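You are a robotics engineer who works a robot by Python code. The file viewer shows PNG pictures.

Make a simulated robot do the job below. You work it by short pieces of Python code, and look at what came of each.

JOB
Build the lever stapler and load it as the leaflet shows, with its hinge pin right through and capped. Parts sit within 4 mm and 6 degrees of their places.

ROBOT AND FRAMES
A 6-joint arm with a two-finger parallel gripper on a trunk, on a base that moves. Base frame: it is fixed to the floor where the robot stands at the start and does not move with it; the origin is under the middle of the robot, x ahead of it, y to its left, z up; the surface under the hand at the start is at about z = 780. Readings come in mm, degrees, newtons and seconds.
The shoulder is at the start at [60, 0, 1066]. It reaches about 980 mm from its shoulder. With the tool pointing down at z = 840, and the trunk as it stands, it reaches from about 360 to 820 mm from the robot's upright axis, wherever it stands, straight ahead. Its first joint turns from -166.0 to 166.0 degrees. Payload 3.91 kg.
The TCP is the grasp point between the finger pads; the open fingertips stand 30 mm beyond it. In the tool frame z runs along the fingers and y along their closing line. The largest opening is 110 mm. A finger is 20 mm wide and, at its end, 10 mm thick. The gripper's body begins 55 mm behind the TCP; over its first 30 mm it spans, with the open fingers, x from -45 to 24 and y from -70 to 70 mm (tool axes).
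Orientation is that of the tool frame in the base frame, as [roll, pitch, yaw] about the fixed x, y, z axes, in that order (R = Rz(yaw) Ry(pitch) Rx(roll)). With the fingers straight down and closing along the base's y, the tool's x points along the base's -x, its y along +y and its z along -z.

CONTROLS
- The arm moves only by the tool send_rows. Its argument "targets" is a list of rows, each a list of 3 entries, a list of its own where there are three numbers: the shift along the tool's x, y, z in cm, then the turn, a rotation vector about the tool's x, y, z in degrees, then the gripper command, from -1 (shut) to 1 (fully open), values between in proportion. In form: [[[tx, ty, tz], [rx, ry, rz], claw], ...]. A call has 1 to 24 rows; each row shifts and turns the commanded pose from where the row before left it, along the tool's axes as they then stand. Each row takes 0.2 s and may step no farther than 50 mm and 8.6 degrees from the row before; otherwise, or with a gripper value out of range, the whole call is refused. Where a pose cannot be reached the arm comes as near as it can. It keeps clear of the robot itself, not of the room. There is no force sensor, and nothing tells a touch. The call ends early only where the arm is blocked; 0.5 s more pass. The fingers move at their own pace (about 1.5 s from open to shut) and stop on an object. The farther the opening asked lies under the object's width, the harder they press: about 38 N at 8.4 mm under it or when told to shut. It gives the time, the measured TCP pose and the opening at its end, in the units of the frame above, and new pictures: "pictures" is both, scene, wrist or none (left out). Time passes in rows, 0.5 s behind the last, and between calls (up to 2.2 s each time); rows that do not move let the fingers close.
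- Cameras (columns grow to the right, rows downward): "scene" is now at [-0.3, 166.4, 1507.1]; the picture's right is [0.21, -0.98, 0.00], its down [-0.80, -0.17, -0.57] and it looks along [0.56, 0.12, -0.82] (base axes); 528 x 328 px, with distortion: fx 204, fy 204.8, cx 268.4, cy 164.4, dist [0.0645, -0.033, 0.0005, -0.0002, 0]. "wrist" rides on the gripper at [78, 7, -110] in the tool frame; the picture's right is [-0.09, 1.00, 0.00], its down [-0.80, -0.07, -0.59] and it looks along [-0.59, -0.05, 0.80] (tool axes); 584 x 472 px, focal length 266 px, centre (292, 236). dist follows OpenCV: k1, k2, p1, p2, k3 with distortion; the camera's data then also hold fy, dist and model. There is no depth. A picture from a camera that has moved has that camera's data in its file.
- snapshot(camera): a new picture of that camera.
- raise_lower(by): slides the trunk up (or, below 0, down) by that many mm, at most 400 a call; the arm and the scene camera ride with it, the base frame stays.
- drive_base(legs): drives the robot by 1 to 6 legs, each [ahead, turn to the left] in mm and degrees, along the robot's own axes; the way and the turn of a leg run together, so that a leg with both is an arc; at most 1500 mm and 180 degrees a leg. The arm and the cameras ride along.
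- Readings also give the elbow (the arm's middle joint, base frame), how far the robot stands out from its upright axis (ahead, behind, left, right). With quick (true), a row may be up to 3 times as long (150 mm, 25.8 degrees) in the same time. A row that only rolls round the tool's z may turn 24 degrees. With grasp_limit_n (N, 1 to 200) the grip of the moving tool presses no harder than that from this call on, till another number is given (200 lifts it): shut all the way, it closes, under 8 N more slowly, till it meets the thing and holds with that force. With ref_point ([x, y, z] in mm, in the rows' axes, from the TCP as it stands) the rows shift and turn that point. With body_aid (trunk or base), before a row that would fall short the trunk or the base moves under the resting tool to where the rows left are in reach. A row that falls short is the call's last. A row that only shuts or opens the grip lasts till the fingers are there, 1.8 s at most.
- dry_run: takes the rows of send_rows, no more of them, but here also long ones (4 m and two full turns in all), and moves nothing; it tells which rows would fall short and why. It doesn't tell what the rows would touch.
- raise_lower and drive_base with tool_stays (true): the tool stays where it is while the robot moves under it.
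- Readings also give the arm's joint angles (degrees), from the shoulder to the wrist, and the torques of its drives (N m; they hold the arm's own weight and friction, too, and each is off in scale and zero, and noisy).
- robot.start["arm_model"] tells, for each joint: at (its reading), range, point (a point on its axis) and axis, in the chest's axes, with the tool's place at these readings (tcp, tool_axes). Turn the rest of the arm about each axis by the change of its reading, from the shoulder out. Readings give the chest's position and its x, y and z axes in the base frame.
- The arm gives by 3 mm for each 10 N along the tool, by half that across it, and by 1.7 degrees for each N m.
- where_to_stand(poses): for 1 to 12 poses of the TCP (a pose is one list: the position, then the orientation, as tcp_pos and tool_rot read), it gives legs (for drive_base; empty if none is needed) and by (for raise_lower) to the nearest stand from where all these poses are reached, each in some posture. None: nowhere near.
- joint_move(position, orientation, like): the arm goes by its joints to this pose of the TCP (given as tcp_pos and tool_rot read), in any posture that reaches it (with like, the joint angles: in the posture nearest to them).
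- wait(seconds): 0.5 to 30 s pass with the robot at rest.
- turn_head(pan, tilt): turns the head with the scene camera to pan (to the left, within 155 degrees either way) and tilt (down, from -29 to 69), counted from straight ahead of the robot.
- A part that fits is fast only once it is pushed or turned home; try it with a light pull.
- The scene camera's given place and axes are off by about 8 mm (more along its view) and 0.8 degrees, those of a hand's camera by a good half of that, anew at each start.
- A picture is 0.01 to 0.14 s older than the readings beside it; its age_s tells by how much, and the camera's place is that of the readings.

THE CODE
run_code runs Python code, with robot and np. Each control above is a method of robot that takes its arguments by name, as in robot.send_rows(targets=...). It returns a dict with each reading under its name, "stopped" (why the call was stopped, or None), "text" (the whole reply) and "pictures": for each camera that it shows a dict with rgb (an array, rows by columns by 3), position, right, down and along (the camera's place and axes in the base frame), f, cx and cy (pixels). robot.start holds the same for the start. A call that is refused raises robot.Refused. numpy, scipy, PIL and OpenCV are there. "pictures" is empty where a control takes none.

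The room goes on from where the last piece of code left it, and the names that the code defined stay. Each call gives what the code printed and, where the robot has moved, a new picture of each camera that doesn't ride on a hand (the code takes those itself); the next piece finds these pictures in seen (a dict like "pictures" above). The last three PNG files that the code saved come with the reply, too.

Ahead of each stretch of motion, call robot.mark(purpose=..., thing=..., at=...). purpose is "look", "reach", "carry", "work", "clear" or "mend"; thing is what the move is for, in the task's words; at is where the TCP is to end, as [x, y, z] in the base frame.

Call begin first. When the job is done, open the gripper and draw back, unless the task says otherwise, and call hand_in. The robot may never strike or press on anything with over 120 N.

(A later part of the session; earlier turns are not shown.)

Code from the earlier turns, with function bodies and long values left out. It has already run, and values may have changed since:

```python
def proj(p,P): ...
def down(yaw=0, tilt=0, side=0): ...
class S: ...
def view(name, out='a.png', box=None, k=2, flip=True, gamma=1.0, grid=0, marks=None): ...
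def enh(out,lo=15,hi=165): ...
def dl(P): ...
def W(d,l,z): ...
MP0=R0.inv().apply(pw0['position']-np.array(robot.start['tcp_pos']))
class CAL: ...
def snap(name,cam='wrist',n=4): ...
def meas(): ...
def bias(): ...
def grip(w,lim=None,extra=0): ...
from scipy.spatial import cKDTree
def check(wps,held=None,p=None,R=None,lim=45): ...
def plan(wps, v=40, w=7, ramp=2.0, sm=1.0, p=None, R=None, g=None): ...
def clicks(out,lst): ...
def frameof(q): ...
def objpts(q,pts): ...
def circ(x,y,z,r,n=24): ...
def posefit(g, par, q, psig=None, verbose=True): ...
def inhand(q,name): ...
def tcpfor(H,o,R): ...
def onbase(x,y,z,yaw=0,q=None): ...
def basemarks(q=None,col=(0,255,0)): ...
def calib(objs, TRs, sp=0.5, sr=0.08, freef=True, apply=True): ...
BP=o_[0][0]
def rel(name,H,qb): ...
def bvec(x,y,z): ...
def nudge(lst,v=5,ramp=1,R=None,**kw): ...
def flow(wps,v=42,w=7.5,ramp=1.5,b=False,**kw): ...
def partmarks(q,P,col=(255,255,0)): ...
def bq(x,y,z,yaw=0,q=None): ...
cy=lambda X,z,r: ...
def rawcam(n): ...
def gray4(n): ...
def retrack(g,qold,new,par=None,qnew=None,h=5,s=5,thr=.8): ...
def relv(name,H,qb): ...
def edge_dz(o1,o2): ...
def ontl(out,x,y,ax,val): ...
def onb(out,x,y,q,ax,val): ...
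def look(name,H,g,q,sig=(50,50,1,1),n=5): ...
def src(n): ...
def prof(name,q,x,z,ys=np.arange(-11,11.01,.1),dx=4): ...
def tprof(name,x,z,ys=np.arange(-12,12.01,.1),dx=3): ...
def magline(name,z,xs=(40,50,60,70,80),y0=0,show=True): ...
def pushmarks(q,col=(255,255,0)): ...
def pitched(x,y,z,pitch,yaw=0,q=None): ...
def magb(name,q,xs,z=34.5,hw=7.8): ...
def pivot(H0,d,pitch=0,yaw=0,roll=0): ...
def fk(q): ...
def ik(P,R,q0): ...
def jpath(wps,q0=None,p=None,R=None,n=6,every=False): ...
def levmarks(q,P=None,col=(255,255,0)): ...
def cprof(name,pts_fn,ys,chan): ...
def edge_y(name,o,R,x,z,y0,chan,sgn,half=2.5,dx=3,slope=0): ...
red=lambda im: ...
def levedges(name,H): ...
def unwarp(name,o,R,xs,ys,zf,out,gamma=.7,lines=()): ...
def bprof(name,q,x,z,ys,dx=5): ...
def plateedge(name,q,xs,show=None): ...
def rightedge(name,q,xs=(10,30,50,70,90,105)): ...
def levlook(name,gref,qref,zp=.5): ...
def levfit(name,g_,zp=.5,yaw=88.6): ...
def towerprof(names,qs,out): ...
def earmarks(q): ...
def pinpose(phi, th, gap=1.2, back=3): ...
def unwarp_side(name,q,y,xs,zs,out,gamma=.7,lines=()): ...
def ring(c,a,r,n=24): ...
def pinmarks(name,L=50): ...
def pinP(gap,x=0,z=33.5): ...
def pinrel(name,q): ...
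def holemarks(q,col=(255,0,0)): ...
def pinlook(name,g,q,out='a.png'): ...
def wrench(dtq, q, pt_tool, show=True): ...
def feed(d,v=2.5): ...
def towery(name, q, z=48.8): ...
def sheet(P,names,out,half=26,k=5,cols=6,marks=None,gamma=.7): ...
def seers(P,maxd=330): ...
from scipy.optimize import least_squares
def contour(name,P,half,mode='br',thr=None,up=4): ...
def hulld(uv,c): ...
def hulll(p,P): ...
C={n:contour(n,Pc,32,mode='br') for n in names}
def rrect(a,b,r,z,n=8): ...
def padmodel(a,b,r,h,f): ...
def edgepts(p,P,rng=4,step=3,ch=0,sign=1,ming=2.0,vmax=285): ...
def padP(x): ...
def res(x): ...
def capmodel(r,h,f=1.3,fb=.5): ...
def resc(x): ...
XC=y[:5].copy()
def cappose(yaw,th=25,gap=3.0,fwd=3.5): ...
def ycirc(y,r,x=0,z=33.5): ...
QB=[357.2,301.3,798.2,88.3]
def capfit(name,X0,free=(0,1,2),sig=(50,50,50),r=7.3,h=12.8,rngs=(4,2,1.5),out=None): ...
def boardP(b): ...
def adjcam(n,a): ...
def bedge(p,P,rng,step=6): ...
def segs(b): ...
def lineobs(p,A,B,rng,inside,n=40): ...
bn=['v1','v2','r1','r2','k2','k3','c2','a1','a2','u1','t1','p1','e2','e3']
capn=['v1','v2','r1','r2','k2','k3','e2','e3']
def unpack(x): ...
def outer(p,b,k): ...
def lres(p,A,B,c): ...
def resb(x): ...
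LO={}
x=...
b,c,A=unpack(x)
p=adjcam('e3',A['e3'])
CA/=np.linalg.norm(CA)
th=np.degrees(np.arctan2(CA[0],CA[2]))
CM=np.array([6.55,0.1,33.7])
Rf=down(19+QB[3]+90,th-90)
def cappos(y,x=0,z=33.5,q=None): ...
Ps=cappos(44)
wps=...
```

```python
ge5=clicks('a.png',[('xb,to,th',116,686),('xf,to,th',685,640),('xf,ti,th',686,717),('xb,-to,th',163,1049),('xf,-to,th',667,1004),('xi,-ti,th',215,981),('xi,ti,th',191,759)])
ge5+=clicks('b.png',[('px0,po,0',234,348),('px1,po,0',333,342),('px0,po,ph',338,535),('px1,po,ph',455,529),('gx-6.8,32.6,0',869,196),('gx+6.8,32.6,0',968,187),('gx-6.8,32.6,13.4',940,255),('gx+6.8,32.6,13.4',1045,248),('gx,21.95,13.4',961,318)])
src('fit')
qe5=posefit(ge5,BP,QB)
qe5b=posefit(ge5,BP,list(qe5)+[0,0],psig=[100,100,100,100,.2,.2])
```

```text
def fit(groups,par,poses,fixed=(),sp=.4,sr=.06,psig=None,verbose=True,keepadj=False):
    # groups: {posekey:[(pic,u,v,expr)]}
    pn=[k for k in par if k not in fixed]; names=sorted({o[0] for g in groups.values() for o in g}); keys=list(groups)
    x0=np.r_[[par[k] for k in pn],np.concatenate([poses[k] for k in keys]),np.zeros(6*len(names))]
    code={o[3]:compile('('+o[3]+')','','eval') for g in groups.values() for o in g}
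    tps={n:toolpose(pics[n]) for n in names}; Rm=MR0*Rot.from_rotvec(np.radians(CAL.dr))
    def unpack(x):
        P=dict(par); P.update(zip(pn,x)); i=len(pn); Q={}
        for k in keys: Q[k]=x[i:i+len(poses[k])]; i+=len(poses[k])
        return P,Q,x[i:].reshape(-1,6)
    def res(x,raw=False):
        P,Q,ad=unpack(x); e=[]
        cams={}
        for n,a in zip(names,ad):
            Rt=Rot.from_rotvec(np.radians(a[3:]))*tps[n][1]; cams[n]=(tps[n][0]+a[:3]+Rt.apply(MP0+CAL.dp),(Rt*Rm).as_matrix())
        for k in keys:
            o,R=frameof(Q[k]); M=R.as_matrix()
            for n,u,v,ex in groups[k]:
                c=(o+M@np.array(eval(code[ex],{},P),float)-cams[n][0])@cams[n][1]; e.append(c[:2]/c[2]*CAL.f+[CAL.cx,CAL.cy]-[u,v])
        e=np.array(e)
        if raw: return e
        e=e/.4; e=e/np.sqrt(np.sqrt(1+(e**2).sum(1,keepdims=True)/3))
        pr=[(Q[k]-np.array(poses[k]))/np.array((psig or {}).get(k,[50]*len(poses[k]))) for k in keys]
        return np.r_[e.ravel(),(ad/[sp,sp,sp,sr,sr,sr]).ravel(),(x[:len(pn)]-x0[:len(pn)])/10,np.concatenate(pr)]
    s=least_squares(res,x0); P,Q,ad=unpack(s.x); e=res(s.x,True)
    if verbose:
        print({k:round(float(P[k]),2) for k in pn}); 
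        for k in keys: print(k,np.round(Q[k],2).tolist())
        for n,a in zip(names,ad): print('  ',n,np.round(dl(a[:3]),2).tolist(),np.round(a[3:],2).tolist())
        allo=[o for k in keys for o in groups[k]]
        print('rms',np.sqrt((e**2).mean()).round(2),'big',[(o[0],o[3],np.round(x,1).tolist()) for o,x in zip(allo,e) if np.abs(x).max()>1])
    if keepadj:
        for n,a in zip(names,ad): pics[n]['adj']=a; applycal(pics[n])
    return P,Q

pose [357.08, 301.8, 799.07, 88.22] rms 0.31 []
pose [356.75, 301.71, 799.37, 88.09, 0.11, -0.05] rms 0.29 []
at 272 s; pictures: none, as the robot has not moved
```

```python
def capP(p,m,ax=None,r=7.26,h=12.8):
    ax=CA if ax is None else ax; z=-ax; y=np.array([0,1.,0]); x=np.cross(y,z); x/=np.linalg.norm(x); y=np.cross(z,x)
    return p['tcp']+p['R'].apply(m+capmodel(r,h)@np.array([x,y,z]))
CAMT=MP0+CAL.dp
def capinhand(name,m0,out=None):
    p=rawcam(name); m=np.array(m0,float); v=(m-CAMT)/np.linalg.norm(m-CAMT); u=np.cross([0,1,0],v); u/=np.linalg.norm(u); w=np.cross(v,u)
    d=np.zeros(2)
    for rng in (2,1.5):
        c=edgepts(p,capP(p,m+d[0]*u+d[1]*w),rng,step=.7,ch=1,ming=4)
        cu=proj(p,capP(p,m).mean(0))[0]; c=c[np.abs(c[:,0]-cu[0])<9.3]
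        d=least_squares(lambda d:hulld(proj(p,capP(p,m+d[0]*u+d[1]*w)),c)/.2,d,loss='cauchy').x
    m=m+d[0]*u+d[1]*w; e=hulld(proj(p,capP(p,m)),c); print(name,'mouth in tool',np.round(m,2).tolist(),'mean',e.mean().round(2),'sd',e.std().round(2),len(c))
    return m,c
m4,_=capinhand('e4',CM); m5,c5=capinhand('e5',CM)
def caprel(name,q,m):
    p=rawcam(name); o,R=frameof(q); a=R.inv().apply(p['tcp']+p['R'].apply(m)-o); ax=R.inv().apply(p['R'].apply(CA)); print(name,'mouth in base',np.round(a,2).tolist(),'axis',np.round(np.degrees(ax[[0,2]]),2).tolist()); return a
caprel('e5',qe5,m5); caprel('e5',qe5b,m5)
p=rawcam('e5')
view('e5','a.png',box=(275,150,320,225),k=14,gamma=.7,marks=[(hulll(p,capP(p,m5)),(0,255,0),'l'),(c5,(255,0,0))]+[(objpts(qe5,ycirc(y,r)),(255,255,0),'l') for y,r in ((21,3.15),(28.7,3.15),(29.7,2.2))])
view('e5','b.png',box=(282,160,314,195),k=28,gamma=1); enh('b.png',50,130)
```

```text
e4 mouth in tool [6.63, 0.04, 33.74] mean 0.08 sd 0.11 56
e5 mouth in tool [6.72, -0.08, 33.79] mean 0.09 sd 0.13 42
e5 mouth in base [1.19, 43.05, 35.82] axis [0.02, -0.15]
e5 mouth in base [1.13, 42.7, 35.56] axis [0.14, -0.19]
at 272 s; pictures: a.png, b.png
```

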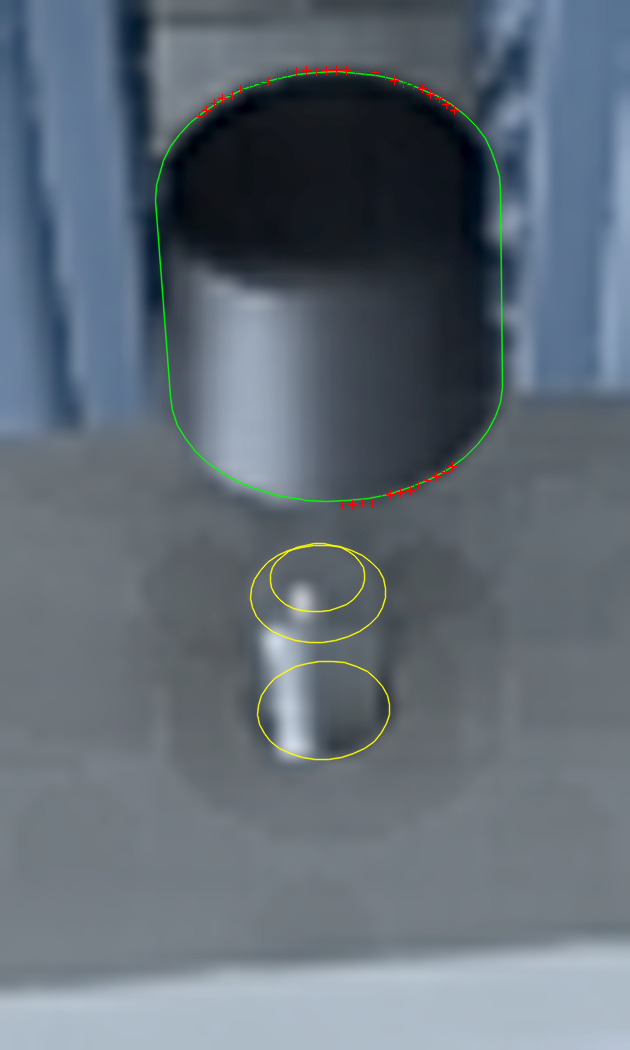

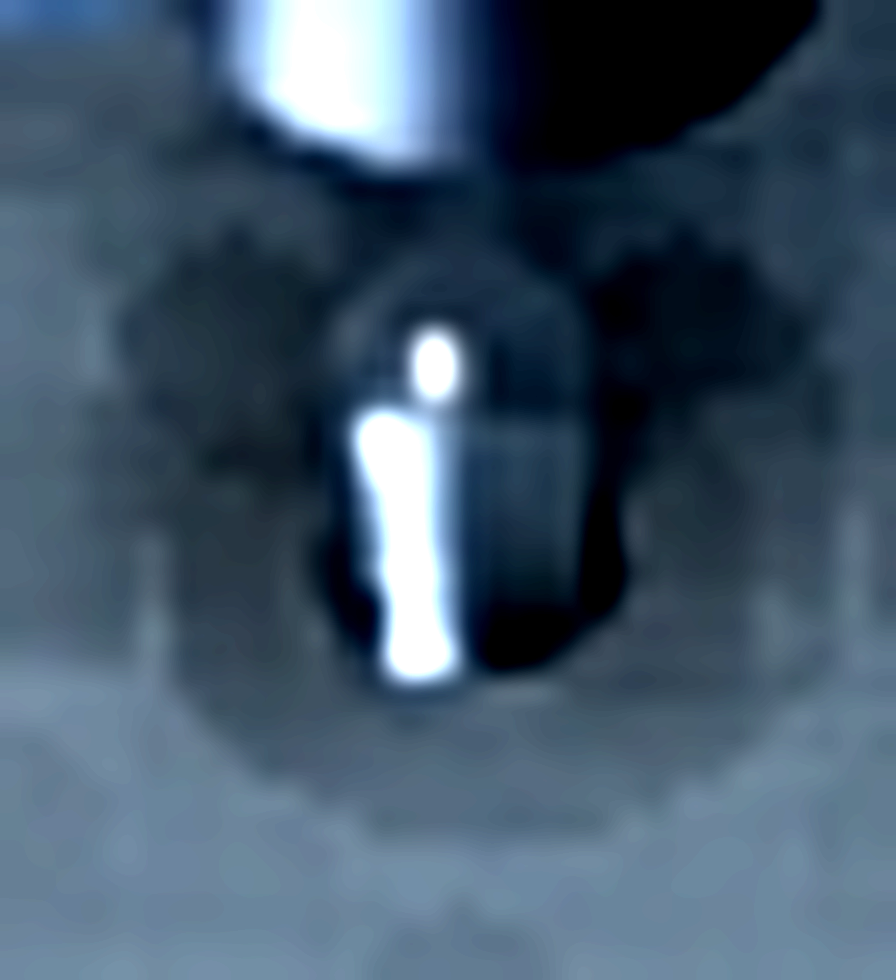

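```python
CM=(m4+m5)/2
def capmeas(name,gprev,qprev,show=True):
    snap(name,n=6); g=retrack(gprev,qprev,name,s=6); q=posefit(g,BP,qprev); qb=posefit(g,BP,list(q)+[0,0],psig=[100,100,100,100,.2,.2],verbose=False)
    m,c=capinhand(name,CM); a=caprel(name,q,CM); b=caprel(name,qb,CM); p=rawcam(name)
    view(name,'a.png',box=(262,105,332,228),k=9,gamma=1); enh('a.png',20,200)
    return q,(a+b)/2
r=nudge([(-1.15,-6,-2.2,5),(-1.15,-9.4,-2.2,3)],v=5)
tq0=np.array(r['joint torques'])
qe6,a6_=capmeas('e6',ge5,qe5)
```

```text
rows 4 t 273.2 at [290.1 304.9 838.1] miss [1.4 2.6 3.3] None lag [1.4 2.6 3.3] w 14.1 
   q [-16.3, 62.9, 0.0, 112.7, -75.8, 70.8, -4.4] tq [0.66, -21.8, 0.35, -1.88, -0.37, 0.98, 0.05]
tracked 16 of 16
pose [356.68, 301.69, 799.24, 88.01] rms 0.41 [('gx+6.8,32.6,0', [1.5, 0.1])]
e6 mouth in tool [6.73, -0.03, 33.79] mean 0.13 sd 0.22 42
e6 mouth in base [1.08, 32.71, 33.45] axis [0.22, -0.29]
e6 mouth in base [1.08, 32.68, 33.43] axis [0.22, -0.33]
at 273 s; pictures: scene, a.png
```

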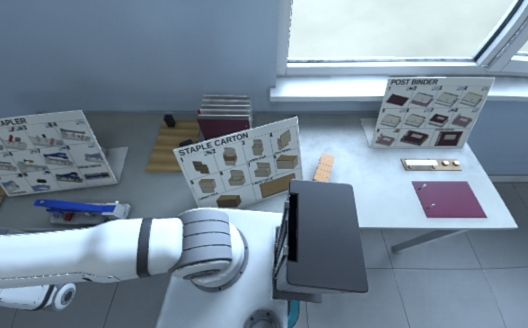

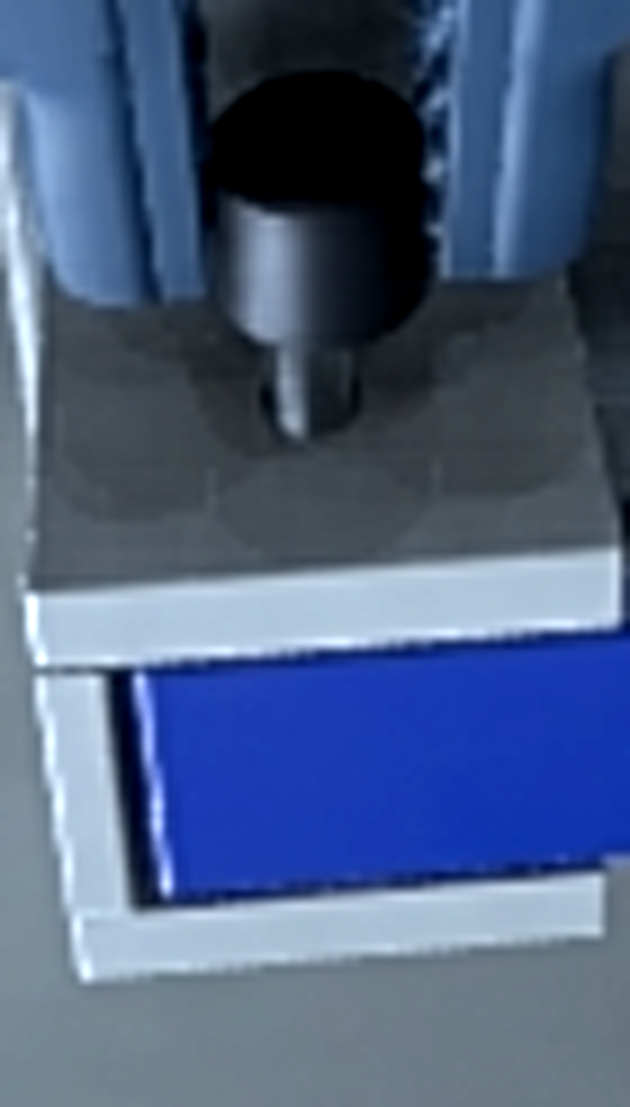

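```python
q=np.array(S.last['joint angles'],float); p0,R0=fk(q); Rb=frameof(QB)[1]; M0=p0+R0.apply(CM)
Jm=[]
for i in [0,1,3,4,5,6]:
    qq=q.copy(); qq[i]+=.01; p,R=fk(qq); Jm.append(np.r_[Rb.inv().apply(p+R.apply(CM)-M0),np.degrees(Rb.inv().apply((R*R0.inv()).as_rotvec()))]/.01)
Jm=np.array(Jm).T; np.set_printoptions(precision=2,suppress=True); print(Jm)
for d in ([-1,0,0],[0,-1,0],[0,0,1]): print(d,np.round(np.linalg.solve(Jm,np.r_[d,0,0,0]),3).tolist())
t,R=meas(); e=np.r_[Rb.inv().apply(t+R.apply(CM)-S.p-S.R.apply(CM)),np.degrees(Rb.inv().apply((R*S.R.inv()).as_rotvec()))]; print('lag',e,'in joints',np.linalg.solve(Jm,e))
```

```text
[[-2.26 -5.   -7.53 -3.96 -0.33 -0.12]
 [-7.48 -1.13 -1.7   0.1  -1.33 -0.  ]
 [ 0.   -6.8  -0.29 -0.3   3.94  0.  ]
 [-0.   -0.22 -0.22  0.07 -1.    0.  ]
 [ 0.    0.98  0.98  0.02  0.03 -0.94]
 [-1.    0.    0.   -1.   -0.07 -0.35]]
[-1, 0, 0] [-0.029, -0.025, 0.168, -0.02, -0.033, 0.147]
[0, -1, 0] [0.127, -0.006, 0.038, -0.137, -0.017, 0.03]
[0, 0, 1] [-0.0, -0.143, 0.085, 0.02, 0.014, -0.06]
lag [ 2.65 -1.26  3.09  0.29 -0.27 -0.07] in joints [ 0.28 -0.55 -0.   -0.1  -0.18 -0.29]
at 273 s; pictures: none, as the robot has not moved
```

```python
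r=nudge([(-1.15,-1.2,0.05,2)],v=2)
tq0=np.array(r['joint torques'])
qe7,a7_=capmeas('e7',ge5,qe6)
```

```text
rows 2 t 274.2 at [291.18 300.86 836.73] miss [ 1.33 -0.24  1.8 ] None lag [ 1.33 -0.24  1.8 ] w 14.1 
   q [-16.2, 62.9, 0.0, 113.1, -76.1, 70.7, -4.1] tq [0.52, -21.64, 0.5, -2.37, -0.23, 1.12, 0.0]
tracked 16 of 16
pose [356.72, 299.45, 797.6, 88.17] rms 0.4 []
e7 mouth in tool [6.74, -0.01, 33.8] mean 0.13 sd 0.18 44
e7 mouth in base [-0.62, 31.56, 33.67] axis [0.06, -0.29]
e7 mouth in base [-0.64, 31.26, 33.41] axis [0.19, -0.3]
at 274 s; pictures: scene, a.png
```

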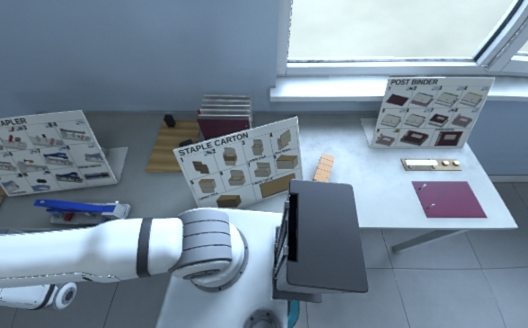

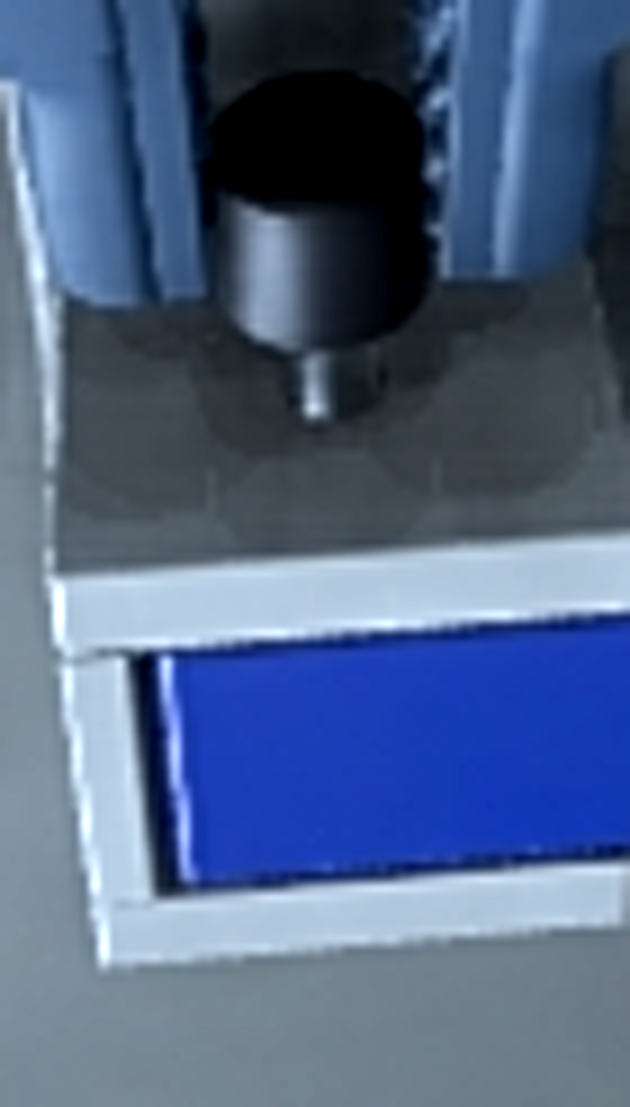

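```python
r=nudge([(0.55,-3.6,0,1.5)],v=1.5)
wrench(np.array(r['joint torques'])-tq0,r['joint angles'],CM)
qe8,a8_=capmeas('e8',ge5,qe7)
```

```text
rows 4 t 275.2 at [295.27 302.11 836.77] miss [1.8  0.57 1.84] None lag [1.8  0.57 1.84] w 14.1 
   q [-15.7, 62.8, 0.0, 113.1, -76.5, 70.6, -4.1] tq [0.78, -21.95, 0.39, -1.8, -0.36, 1.03, 0.03]
F [-0.3, 0.8, 0.5] res [-0.1, -1.0, 1.8, -0.7, -0.3, 0.6]
tracked 14 of 16
pose [357.13, 300.3, 797.43, 88.0] rms 0.51 [('px1,po,0', [-0.4, -1.2]), ('gx+6.8,32.6,0', [1.2, -0.1]), ('gx+6.8,32.6,13.4', [-1.0, 0.4])]
e8 mouth in tool [6.79, 0.03, 33.82] mean 0.14 sd 0.28 44
e8 mouth in base [-0.21, 27.91, 33.81] axis [0.17, -0.41]
e8 mouth in base [-0.22, 27.73, 33.66] axis [0.24, -0.43]
at 275 s; pictures: scene, a.png
```

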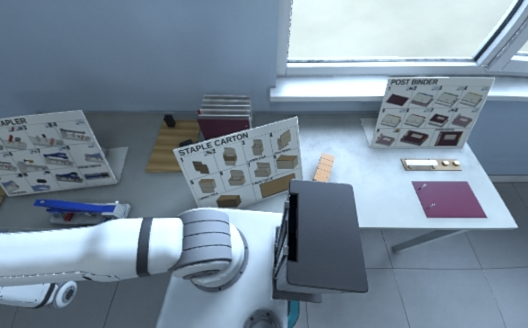

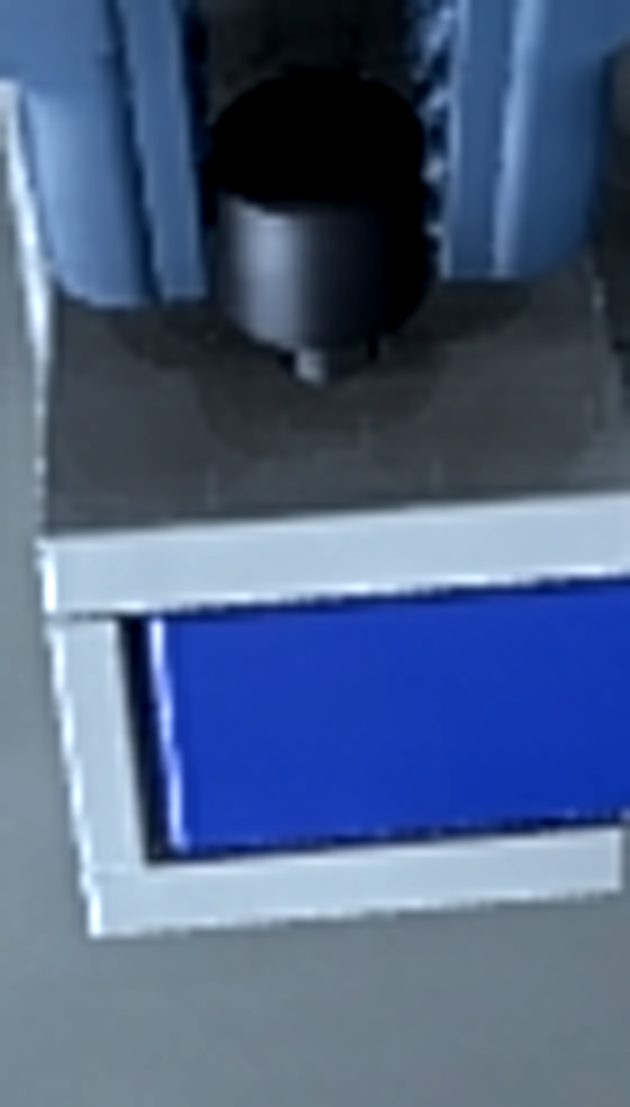

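```python
r=nudge([(0.1,-3.2,-0.1,1.5)],v=1.5)
wrench(np.array(r['joint torques'])-tq0,r['joint angles'],CM)
qe9,a9_=capmeas('e9',ge5,qe8)
def headview(name,q,out='b.png'):
    p=rawcam(name); u,v=proj(p,objpts(q,[0,-30,41]))[0]; view(name,out,box=(u-35,v-20,u+35,v+20),k=14,gamma=1); enh(out,70,200)
    o,R=frameof(q); c=R.inv().apply(p['position']-o); sl=(c[2]-48.8)/(c[1]+21.04); print('head shows beyond y=',round(-21.04-7.3/sl,1))
headview('e9',qe9)
```

```text
rows 4 t 276.5 at [300.27 302.2  836.4 ] miss [3.59 0.65 1.57] None lag [3.59 0.65 1.57] w 14.1 
   q [-15.1, 62.9, 0.0, 113.3, -77.2, 70.5, -3.8] tq [1.09, -21.53, 0.39, -2.33, -0.3, 1.11, -0.03]
F [-0.3, 1.4, 0.5] res [0.0, -0.1, 0.1, 0.0, -0.0, -0.6]
tracked 16 of 16
pose [357.64, 300.7, 798.03, 88.08] rms 0.54 [('gx+6.8,32.6,0', [1.8, -0.2])]
e9 mouth in tool [6.78, 0.07, 33.82] mean 0.12 sd 0.14 50
e9 mouth in base [-0.32, 23.41, 32.9] axis [0.11, -0.32]
e9 mouth in base [-0.33, 23.25, 32.75] axis [0.19, -0.3]
head shows beyond y= -31.6
at 277 s; pictures: scene, a.png, b.png
```

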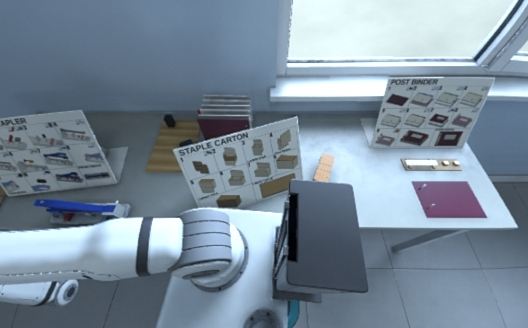

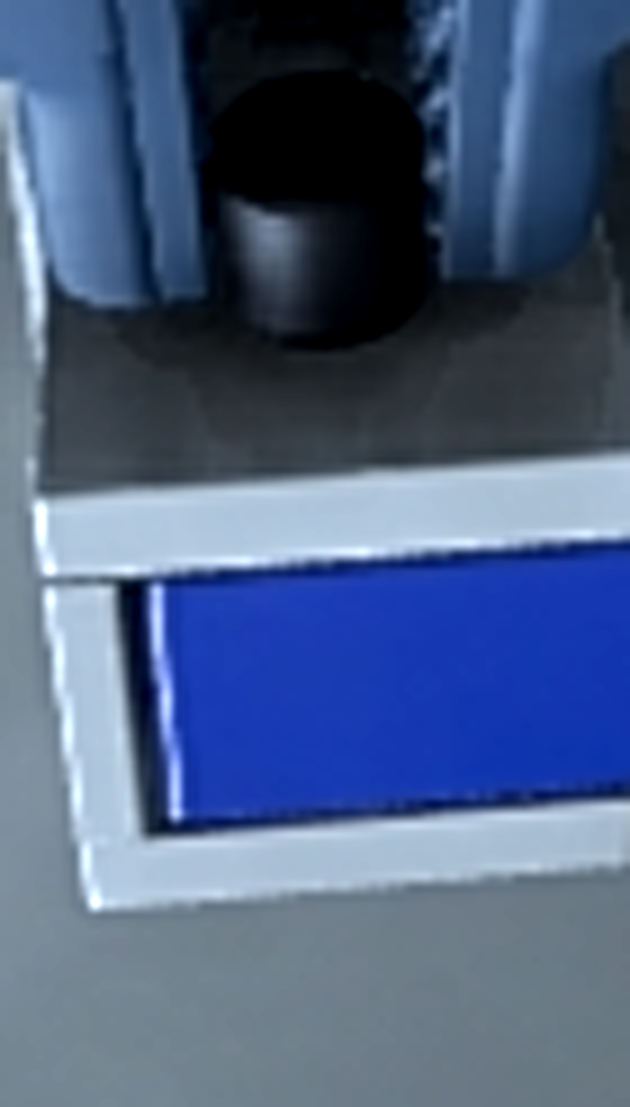

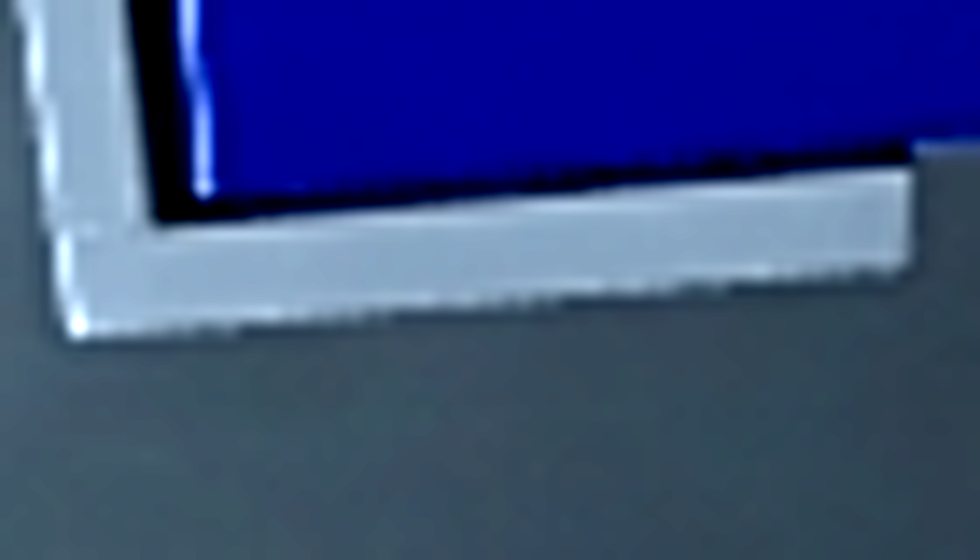

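```python
robot.mark(purpose='work',thing='cap',at=[float(v) for v in S.p+bvec(0,-3,0)])
r=nudge([(0.1,-2.8,0.15,1.2)],v=1.2)
wrench(np.array(r['joint torques'])-tq0,r['joint angles'],CM)
qe10,a10_=capmeas('e10',ge5,qe9); headview('e10',qe10)
```

```text
rows 4 t 277.4 at [301.27 303.79 838.36] miss [1.8  2.23 3.38] None lag [1.8  2.23 3.38] w 14.1 
   q [-15.0, 63.0, 0.0, 113.1, -77.3, 70.6, -3.9] tq [1.49, -21.85, 0.59, -1.75, -0.33, 0.82, 0.04]
F [-0.3, 2.2, 1.9] res [0.2, -1.9, 1.5, -0.4, -0.5, 0.8]
tracked 15 of 16
pose [357.51, 301.6, 800.14, 88.17] rms 0.51 [('gx+6.8,32.6,0', [1.1, -0.3]), ('gx+6.8,32.6,13.4', [-1.0, 0.8])]
e10 mouth in tool [6.75, 0.06, 33.81] mean 0.07 sd 0.11 57
e10 mouth in base [0.51, 22.3, 32.78] axis [0.13, -0.27]
e10 mouth in base [0.5, 22.24, 32.73] axis [0.15, -0.27]
head shows beyond y= -31.5
at 278 s; pictures: scene, a.png, b.png
```

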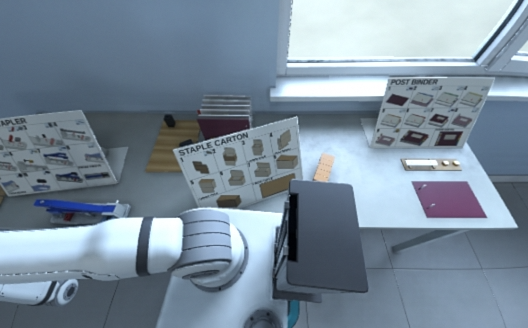

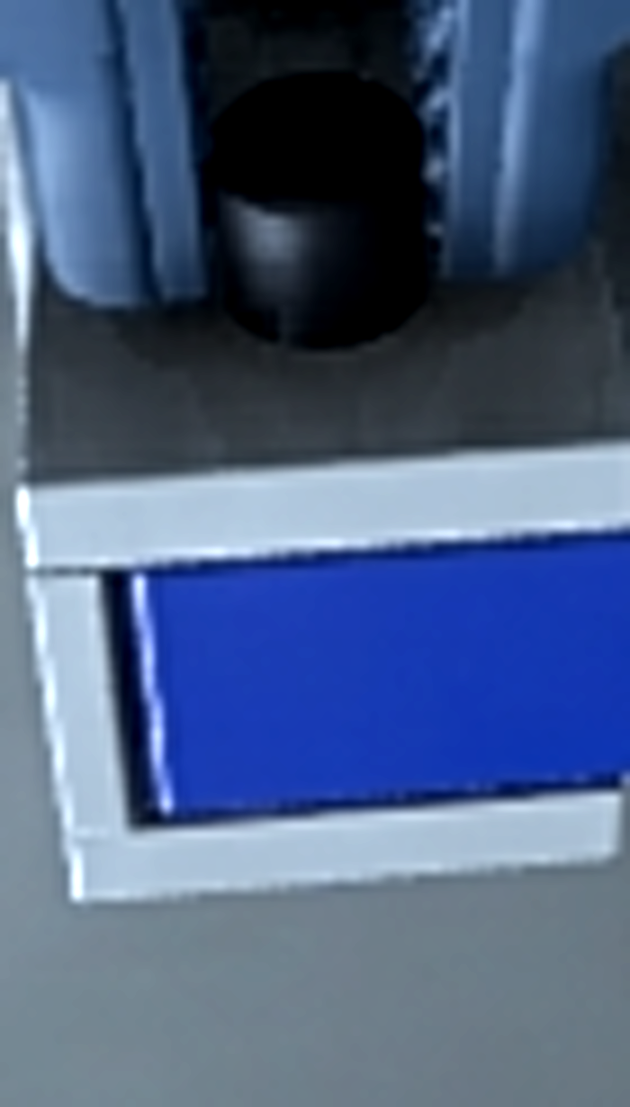

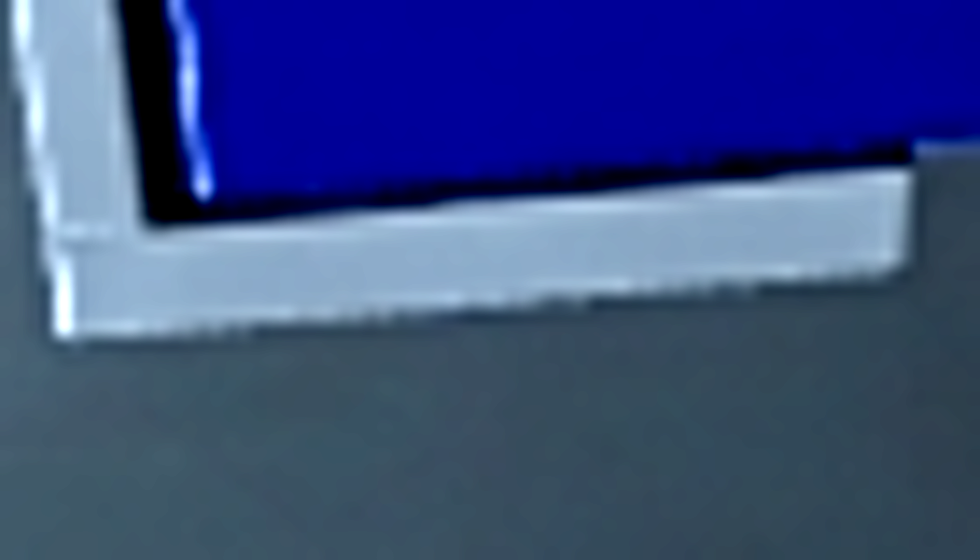

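```python
r=nudge([(-0.2,-1.8,0.0,1.0)],v=1.0)
wrench(np.array(r['joint torques'])-tq0,r['joint angles'],CM)
qe11,a11_=capmeas('e11',ge5,qe10); headview('e11',qe11)
```

```text
rows 3 t 278.4 at [302.77 302.09 837.66] miss [1.5  0.78 2.68] None lag [1.5  0.78 2.68] w 14.1 
   q [-14.9, 62.8, 0.0, 113.4, -77.5, 70.5, -3.7] tq [2.44, -21.23, 0.5, -2.32, -0.33, 1.19, -0.06]
F [-0.6, 4.6, 1.2] res [0.1, -0.3, -0.4, 0.3, -0.1, -1.1]
tracked 15 of 16
pose [357.85, 301.01, 798.89, 87.96] rms 0.52 [('px0,po,ph', [-1.3, -0.3]), ('gx+6.8,32.6,0', [1.1, -0.2]), ('gx-6.8,32.6,13.4', [-1.0, 0.5])]
e11 mouth in tool [6.74, 0.01, 33.8] mean 0.05 sd 0.11 57
e11 mouth in base [-0.7, 21.11, 33.32] axis [0.24, -0.28]
e11 mouth in base [-0.7, 20.92, 33.14] axis [0.31, -0.27]
head shows beyond y= -31.4
at 278 s; pictures: scene, a.png, b.png
```

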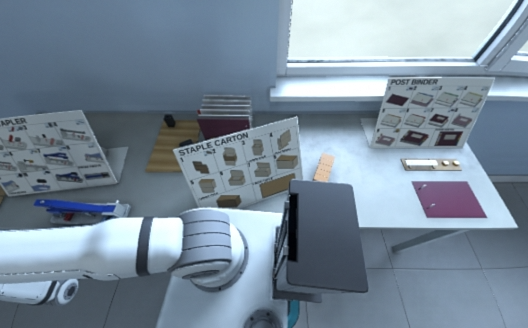

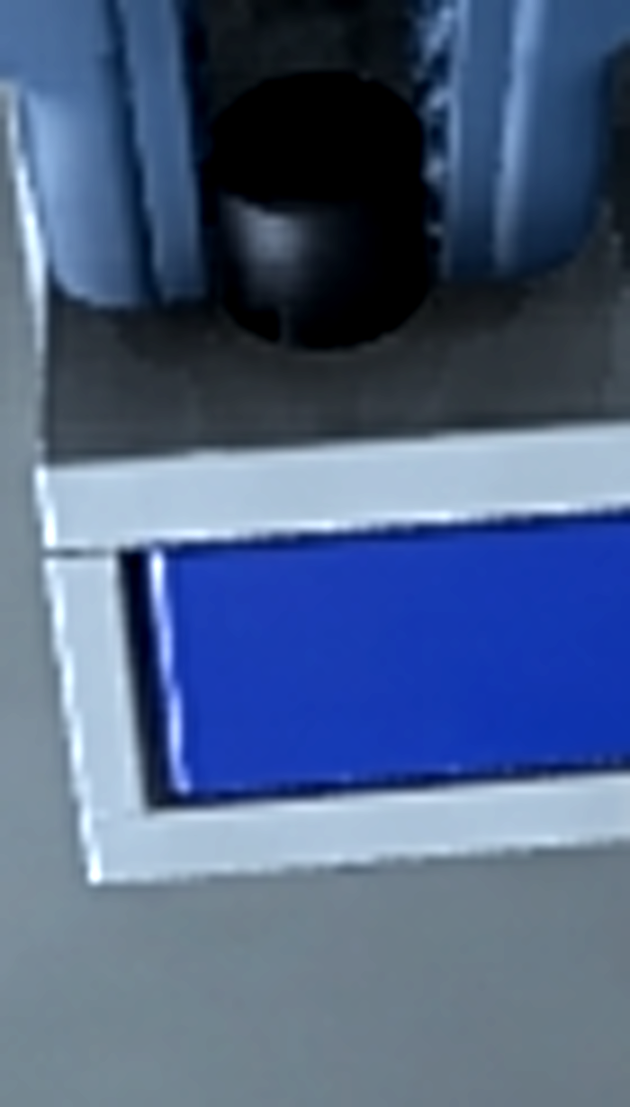

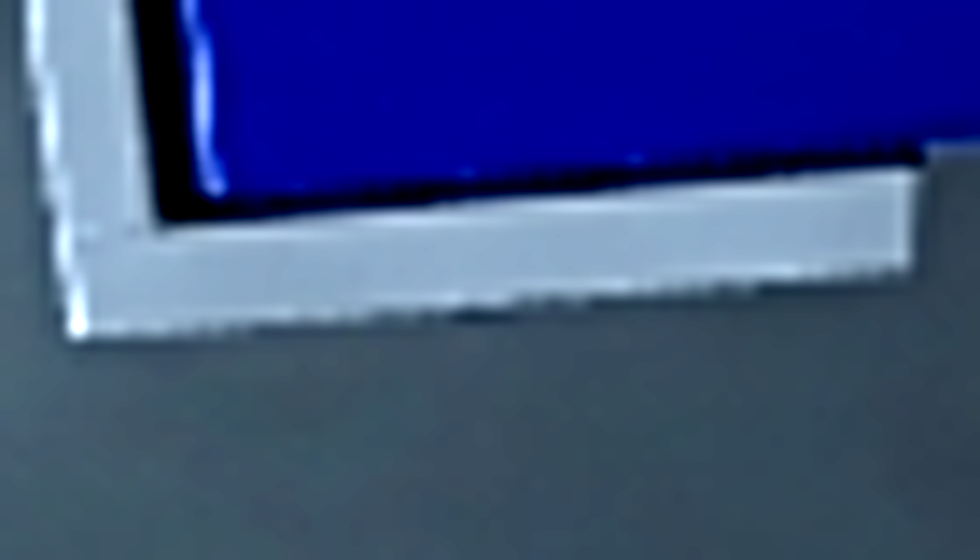

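```python
Ppush=S.p.copy()
robot.mark(purpose='work',thing='cap',at=[float(v) for v in S.p+bvec(0,5,0)])
r=nudge([(0.2,5.0,0.0,1.5)],v=1.5)
wrench(np.array(r['joint torques'])-tq0,r['joint angles'],CM)
qe12,a12_=capmeas('e12',ge5,qe11); headview('e12',qe12)
```

```text
rows 5 t 279.6 at [298.55 301.15 838.09] miss [ 2.28 -0.51  3.11] None lag [ 2.28 -0.51  3.11] w 14.1 
   q [-15.2, 62.8, 0.0, 113.3, -77.1, 70.6, -3.9] tq [0.48, -21.4, 0.43, -2.24, -0.28, 1.05, 0.05]
F [-0.1, 0.0, 0.3] res [-0.2, 0.3, 0.5, -0.3, 0.1, 1.0]
tracked 16 of 16
pose [356.7, 299.81, 798.64, 88.03] rms 0.52 [('gx-6.8,32.6,0', [0.9, 0.1]), ('gx+6.8,32.6,0', [1.6, -0.1])]
e12 mouth in tool [6.78, -0.0, 33.82] mean 0.11 sd 0.12 45
e12 mouth in base [-0.54, 24.17, 34.03] axis [0.15, -0.25]
e12 mouth in base [-0.55, 24.05, 33.92] axis [0.2, -0.25]
head shows beyond y= -31.5
at 280 s; pictures: scene, a.png, b.png
```

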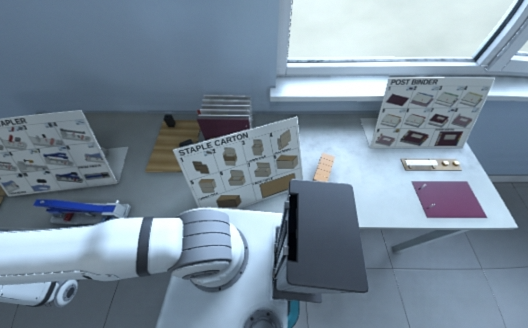

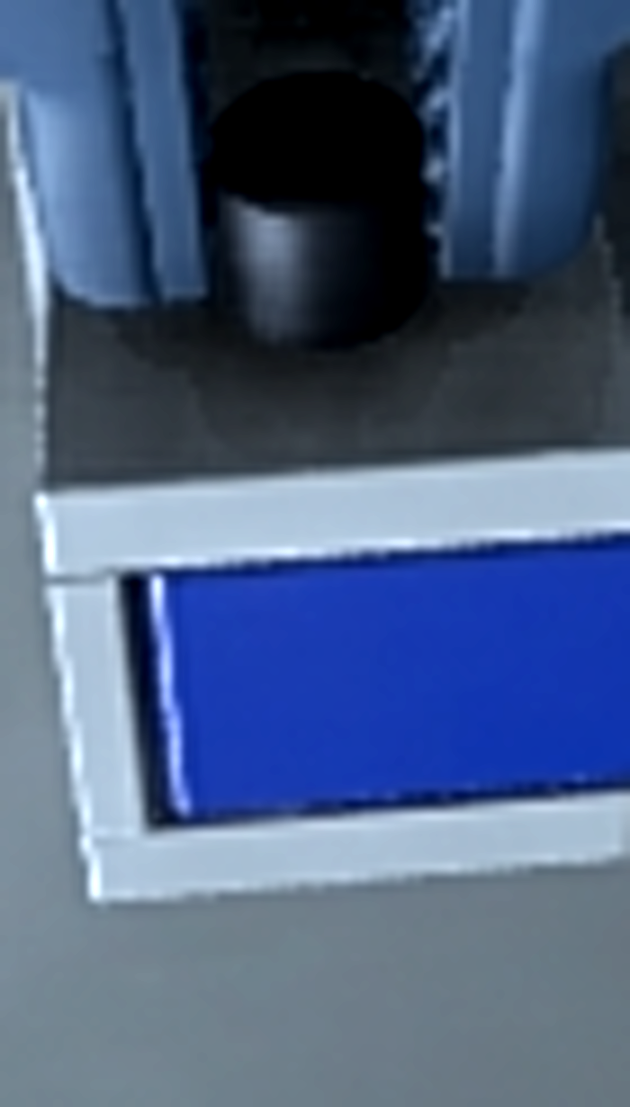

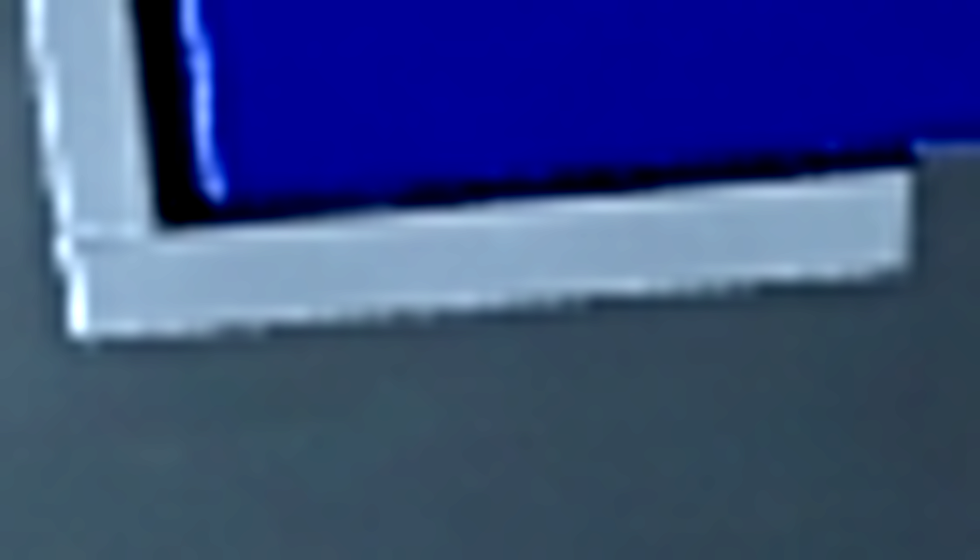

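```python
robot.mark(purpose='work',thing='cap',at=[float(v) for v in Ppush])
r=nudge([(0.2,-5.0,-0.1,2.0)],v=2.0)
wrench(np.array(r['joint torques'])-tq0,r['joint angles'],CM)
qe13,a13_=capmeas('e13',ge5,qe12); headview('e13',qe13)
```

```text
rows 4 t 280.5 at [301.47 302.54 837.32] miss [0.19 0.83 2.45] None lag [0.19 0.83 2.45] w 14.1 
   q [-14.8, 63.0, 0.0, 113.2, -77.5, 70.5, -3.8] tq [2.99, -22.31, 0.53, -1.66, -0.48, 1.34, -0.05]
F [-0.9, 5.9, 0.7] res [0.3, -2.1, 1.6, -0.3, -0.6, -0.9]
tracked 15 of 16
pose [356.59, 300.86, 799.27, 88.01] rms 0.56 [('px1,po,0', [-1.0, -1.0]), ('px0,po,ph', [-1.1, -0.1]), ('gx-6.8,32.6,0', [0.9, 0.3]), ('gx+6.8,32.6,0', [1.4, -0.2])]
e13 mouth in tool [6.75, 0.03, 33.8] mean 0.06 sd 0.12 57
e13 mouth in base [-0.11, 21.17, 32.55] axis [0.13, -0.38]
e13 mouth in base [-0.11, 21.08, 32.47] axis [0.17, -0.35]
head shows beyond y= -31.4
at 281 s; pictures: scene, a.png, b.png
```

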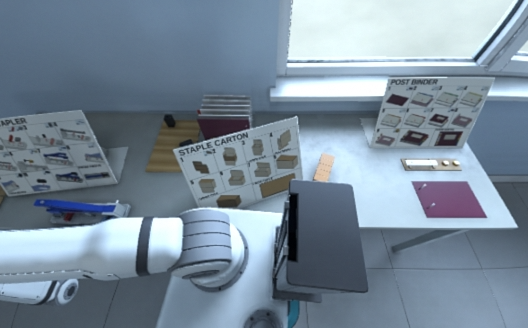

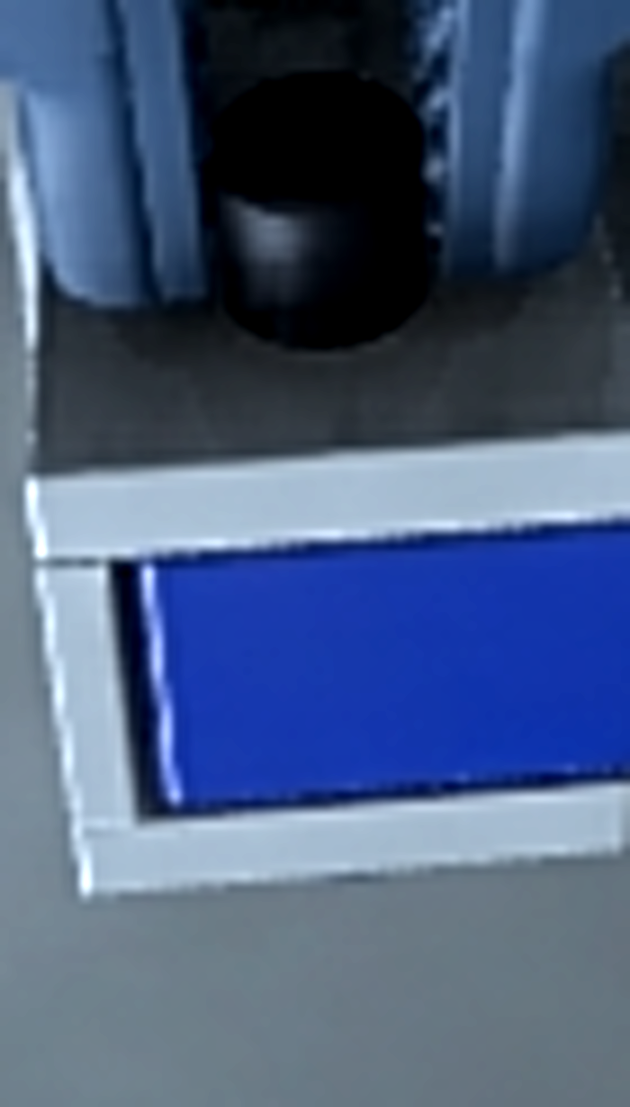

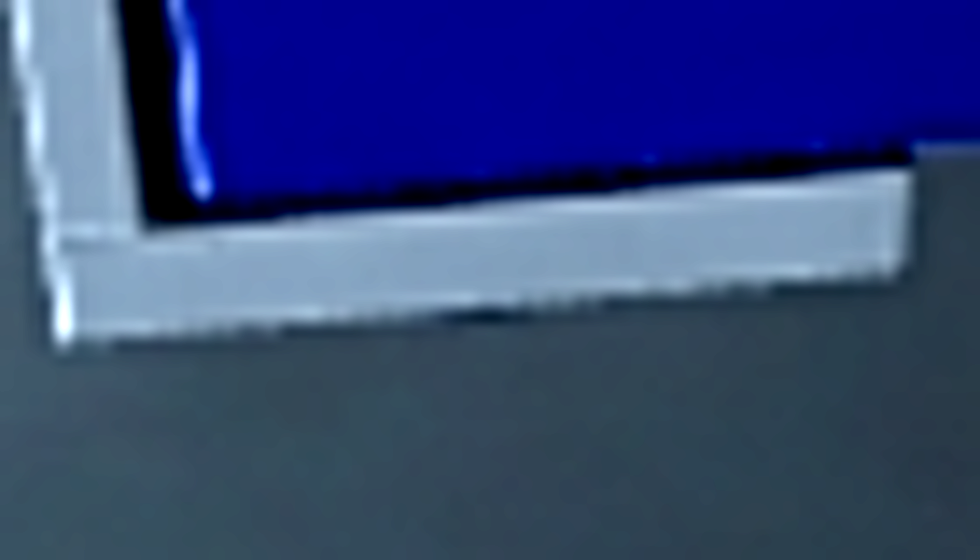

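```python
robot.mark(purpose='clear',thing='cap',at=[float(v) for v in S.p+bvec(0,12,25)])
grip(32)
snap('e14',n=6); g=retrack(ge5,qe5,'e14',qnew=qe13,s=6); qe14=posefit(g,BP,qe13)
view('e14','a.png',box=(255,105,340,228),k=8,gamma=.8,marks=[(objpts(qe14,ycirc(y,7.26)),(255,255,0),'l') for y in (21.04,33.8)])
```

```text
t 281.3 tcp [188.5 384.9 835.9] rot [-179.8, -70.0, 16.9] w 32.0 stopped None
   err [1.86 1.54 1.02] [ 0.07  0.01 -0.21] q [-14.7, 63.1, 0.0, 113.1, -77.6, 70.8, -3.7] tq [0.62, -22.0, 0.61, -2.0, -0.3, 1.05, -0.02]
tracked 15 of 16
pose [357.15, 301.09, 798.58, 88.11] rms 0.52 [('px1,po,0', [-0.8, -1.1]), ('gx+6.8,32.6,0', [1.2, -0.3]), ('gx+6.8,32.6,13.4', [-1.0, 0.5])]
at 281 s; pictures: scene, a.png
```

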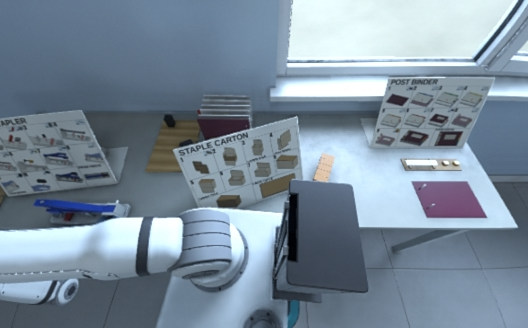

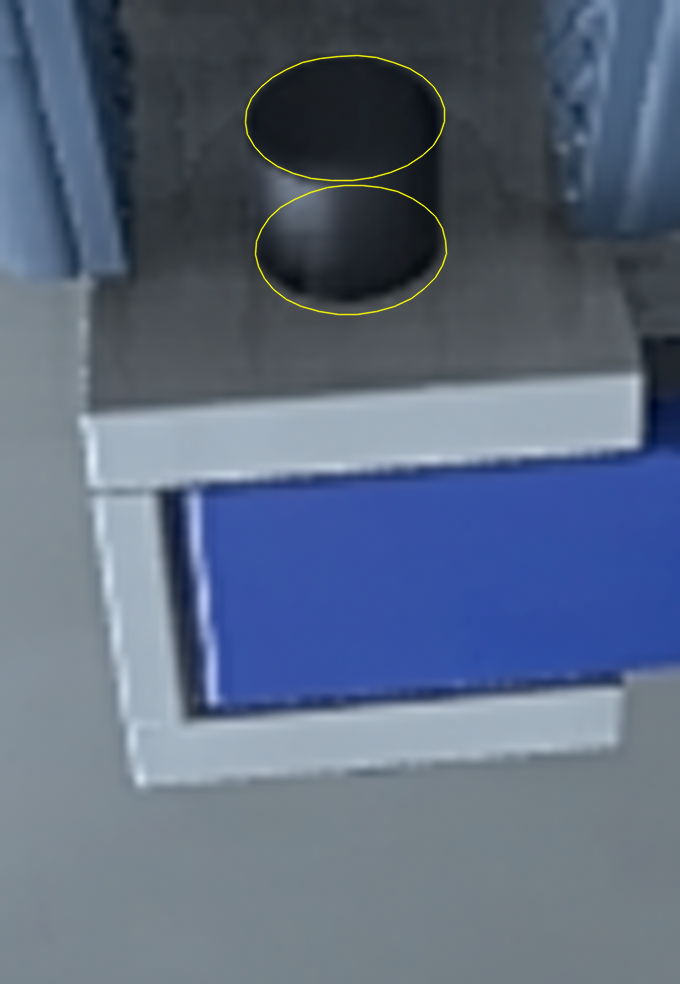

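```python
QB=[357.1,301.0,798.6,88.1]
Rc=down(19+QB[3]); Pcl=objpts(QB,[0,1.0,33.5+18])
wps=[(S.p+bvec(0,8,14),None,None,14),(objpts(QB,[-4,46,88]),down(175,-50),50),(objpts(QB,[-4,16,102]),down(130,-16),80),(Pcl+[0,0,24],Rc,84,16)]
check(wps,lim=80); jpath(wps)
# clearance of the fingers to the stapler along the way
stap=np.array([[x,y,z] for x in np.arange(-20,221,4) for y in (-13,0,13) for z in [48.8+np.clip((x-26.7)/(155-26.7),0,1)*47]]+[[x,y,48.8] for x in np.arange(-20,21,4) for y in (-21,21)]+[[0,y,41] for y in (-31,-26,26,33)])
trs=cKDTree(objpts(QB,stap)); 
def fclear(wps):
    out=[]
    for P,Q,g in plan([list(w)+[None]*(3-len(w)) for w in wps],20,3,1.5):
        w=(g+1)*55; F=[[x,s*(w/2+t),z] for x in (-10,0,10) for s in (1,-1) for t in (0,12) for z in (-50,-20,0,15,30)]+[[x,y,-55] for x in (-45,24) for y in np.linspace(-56,56,9)]
        out.append(round(trs.query(P+Q.apply(F))[0].min()))
    print(out)
fclear(wps)
```

```text
clear: {} L 460 501
[-16, 61, 0, 114, -76, 71, -5] 0.0
[-7, 49, 0, 112, -53, 60, -20] 0.0
[11, 40, 0, 112, -15, 42, -25] 0.0
[17, 40, 0, 118, 0, 22, -20] 0.0
[11, 10, 10, 9, 9, 7, 7, 7, 7, 7, 10, 12, 13, 14, 14, 15, 15, 16, 17, 17, 18, 18, 19, 19, 20, 20, 20, 21, 21, 22, 21, 19, 17, 15, 14, 14, 14, 13, 12, 11, 11]
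at 281 s; pictures: none, as the robot has not moved
```

```python
wps[0]=(S.p+bvec(0,12,12),None,None,14); wps[1]=(objpts(QB,[-4,52,88]),down(175,-50),50)
fclear(wps)
robot.mark(purpose='reach',thing='cap and hinge pin',at=[float(v) for v in Pcl])
flow(wps,v=35,w=7.5,b=False)
snap('e15',n=6); view('e15','a.png',k=2,gamma=.8,marks=basemarks())
```

```text
[12, 13, 13, 12, 12, 11, 10, 10, 10, 10, 11, 13, 13, 14, 14, 15, 15, 16, 16, 17, 18, 18, 18, 19, 20, 21, 21, 21, 21, 22, 21, 19, 17, 15, 14, 14, 14, 13, 12, 11, 11]
rows 18 t 285.5 at [359.37 301.65 879.21] miss [3.27 0.62 5.11] [ 0.23  0.11 -0.35] lag [3.27 0.62 5.11] w 83.8 
   q [17.4, 39.5, 0.0, 118.4, 0.2, 22.0, -20.7] tq [0.47, -19.7, 0.46, -4.65, -0.2, -0.02, -0.04]
at 286 s; pictures: scene, a.png
```

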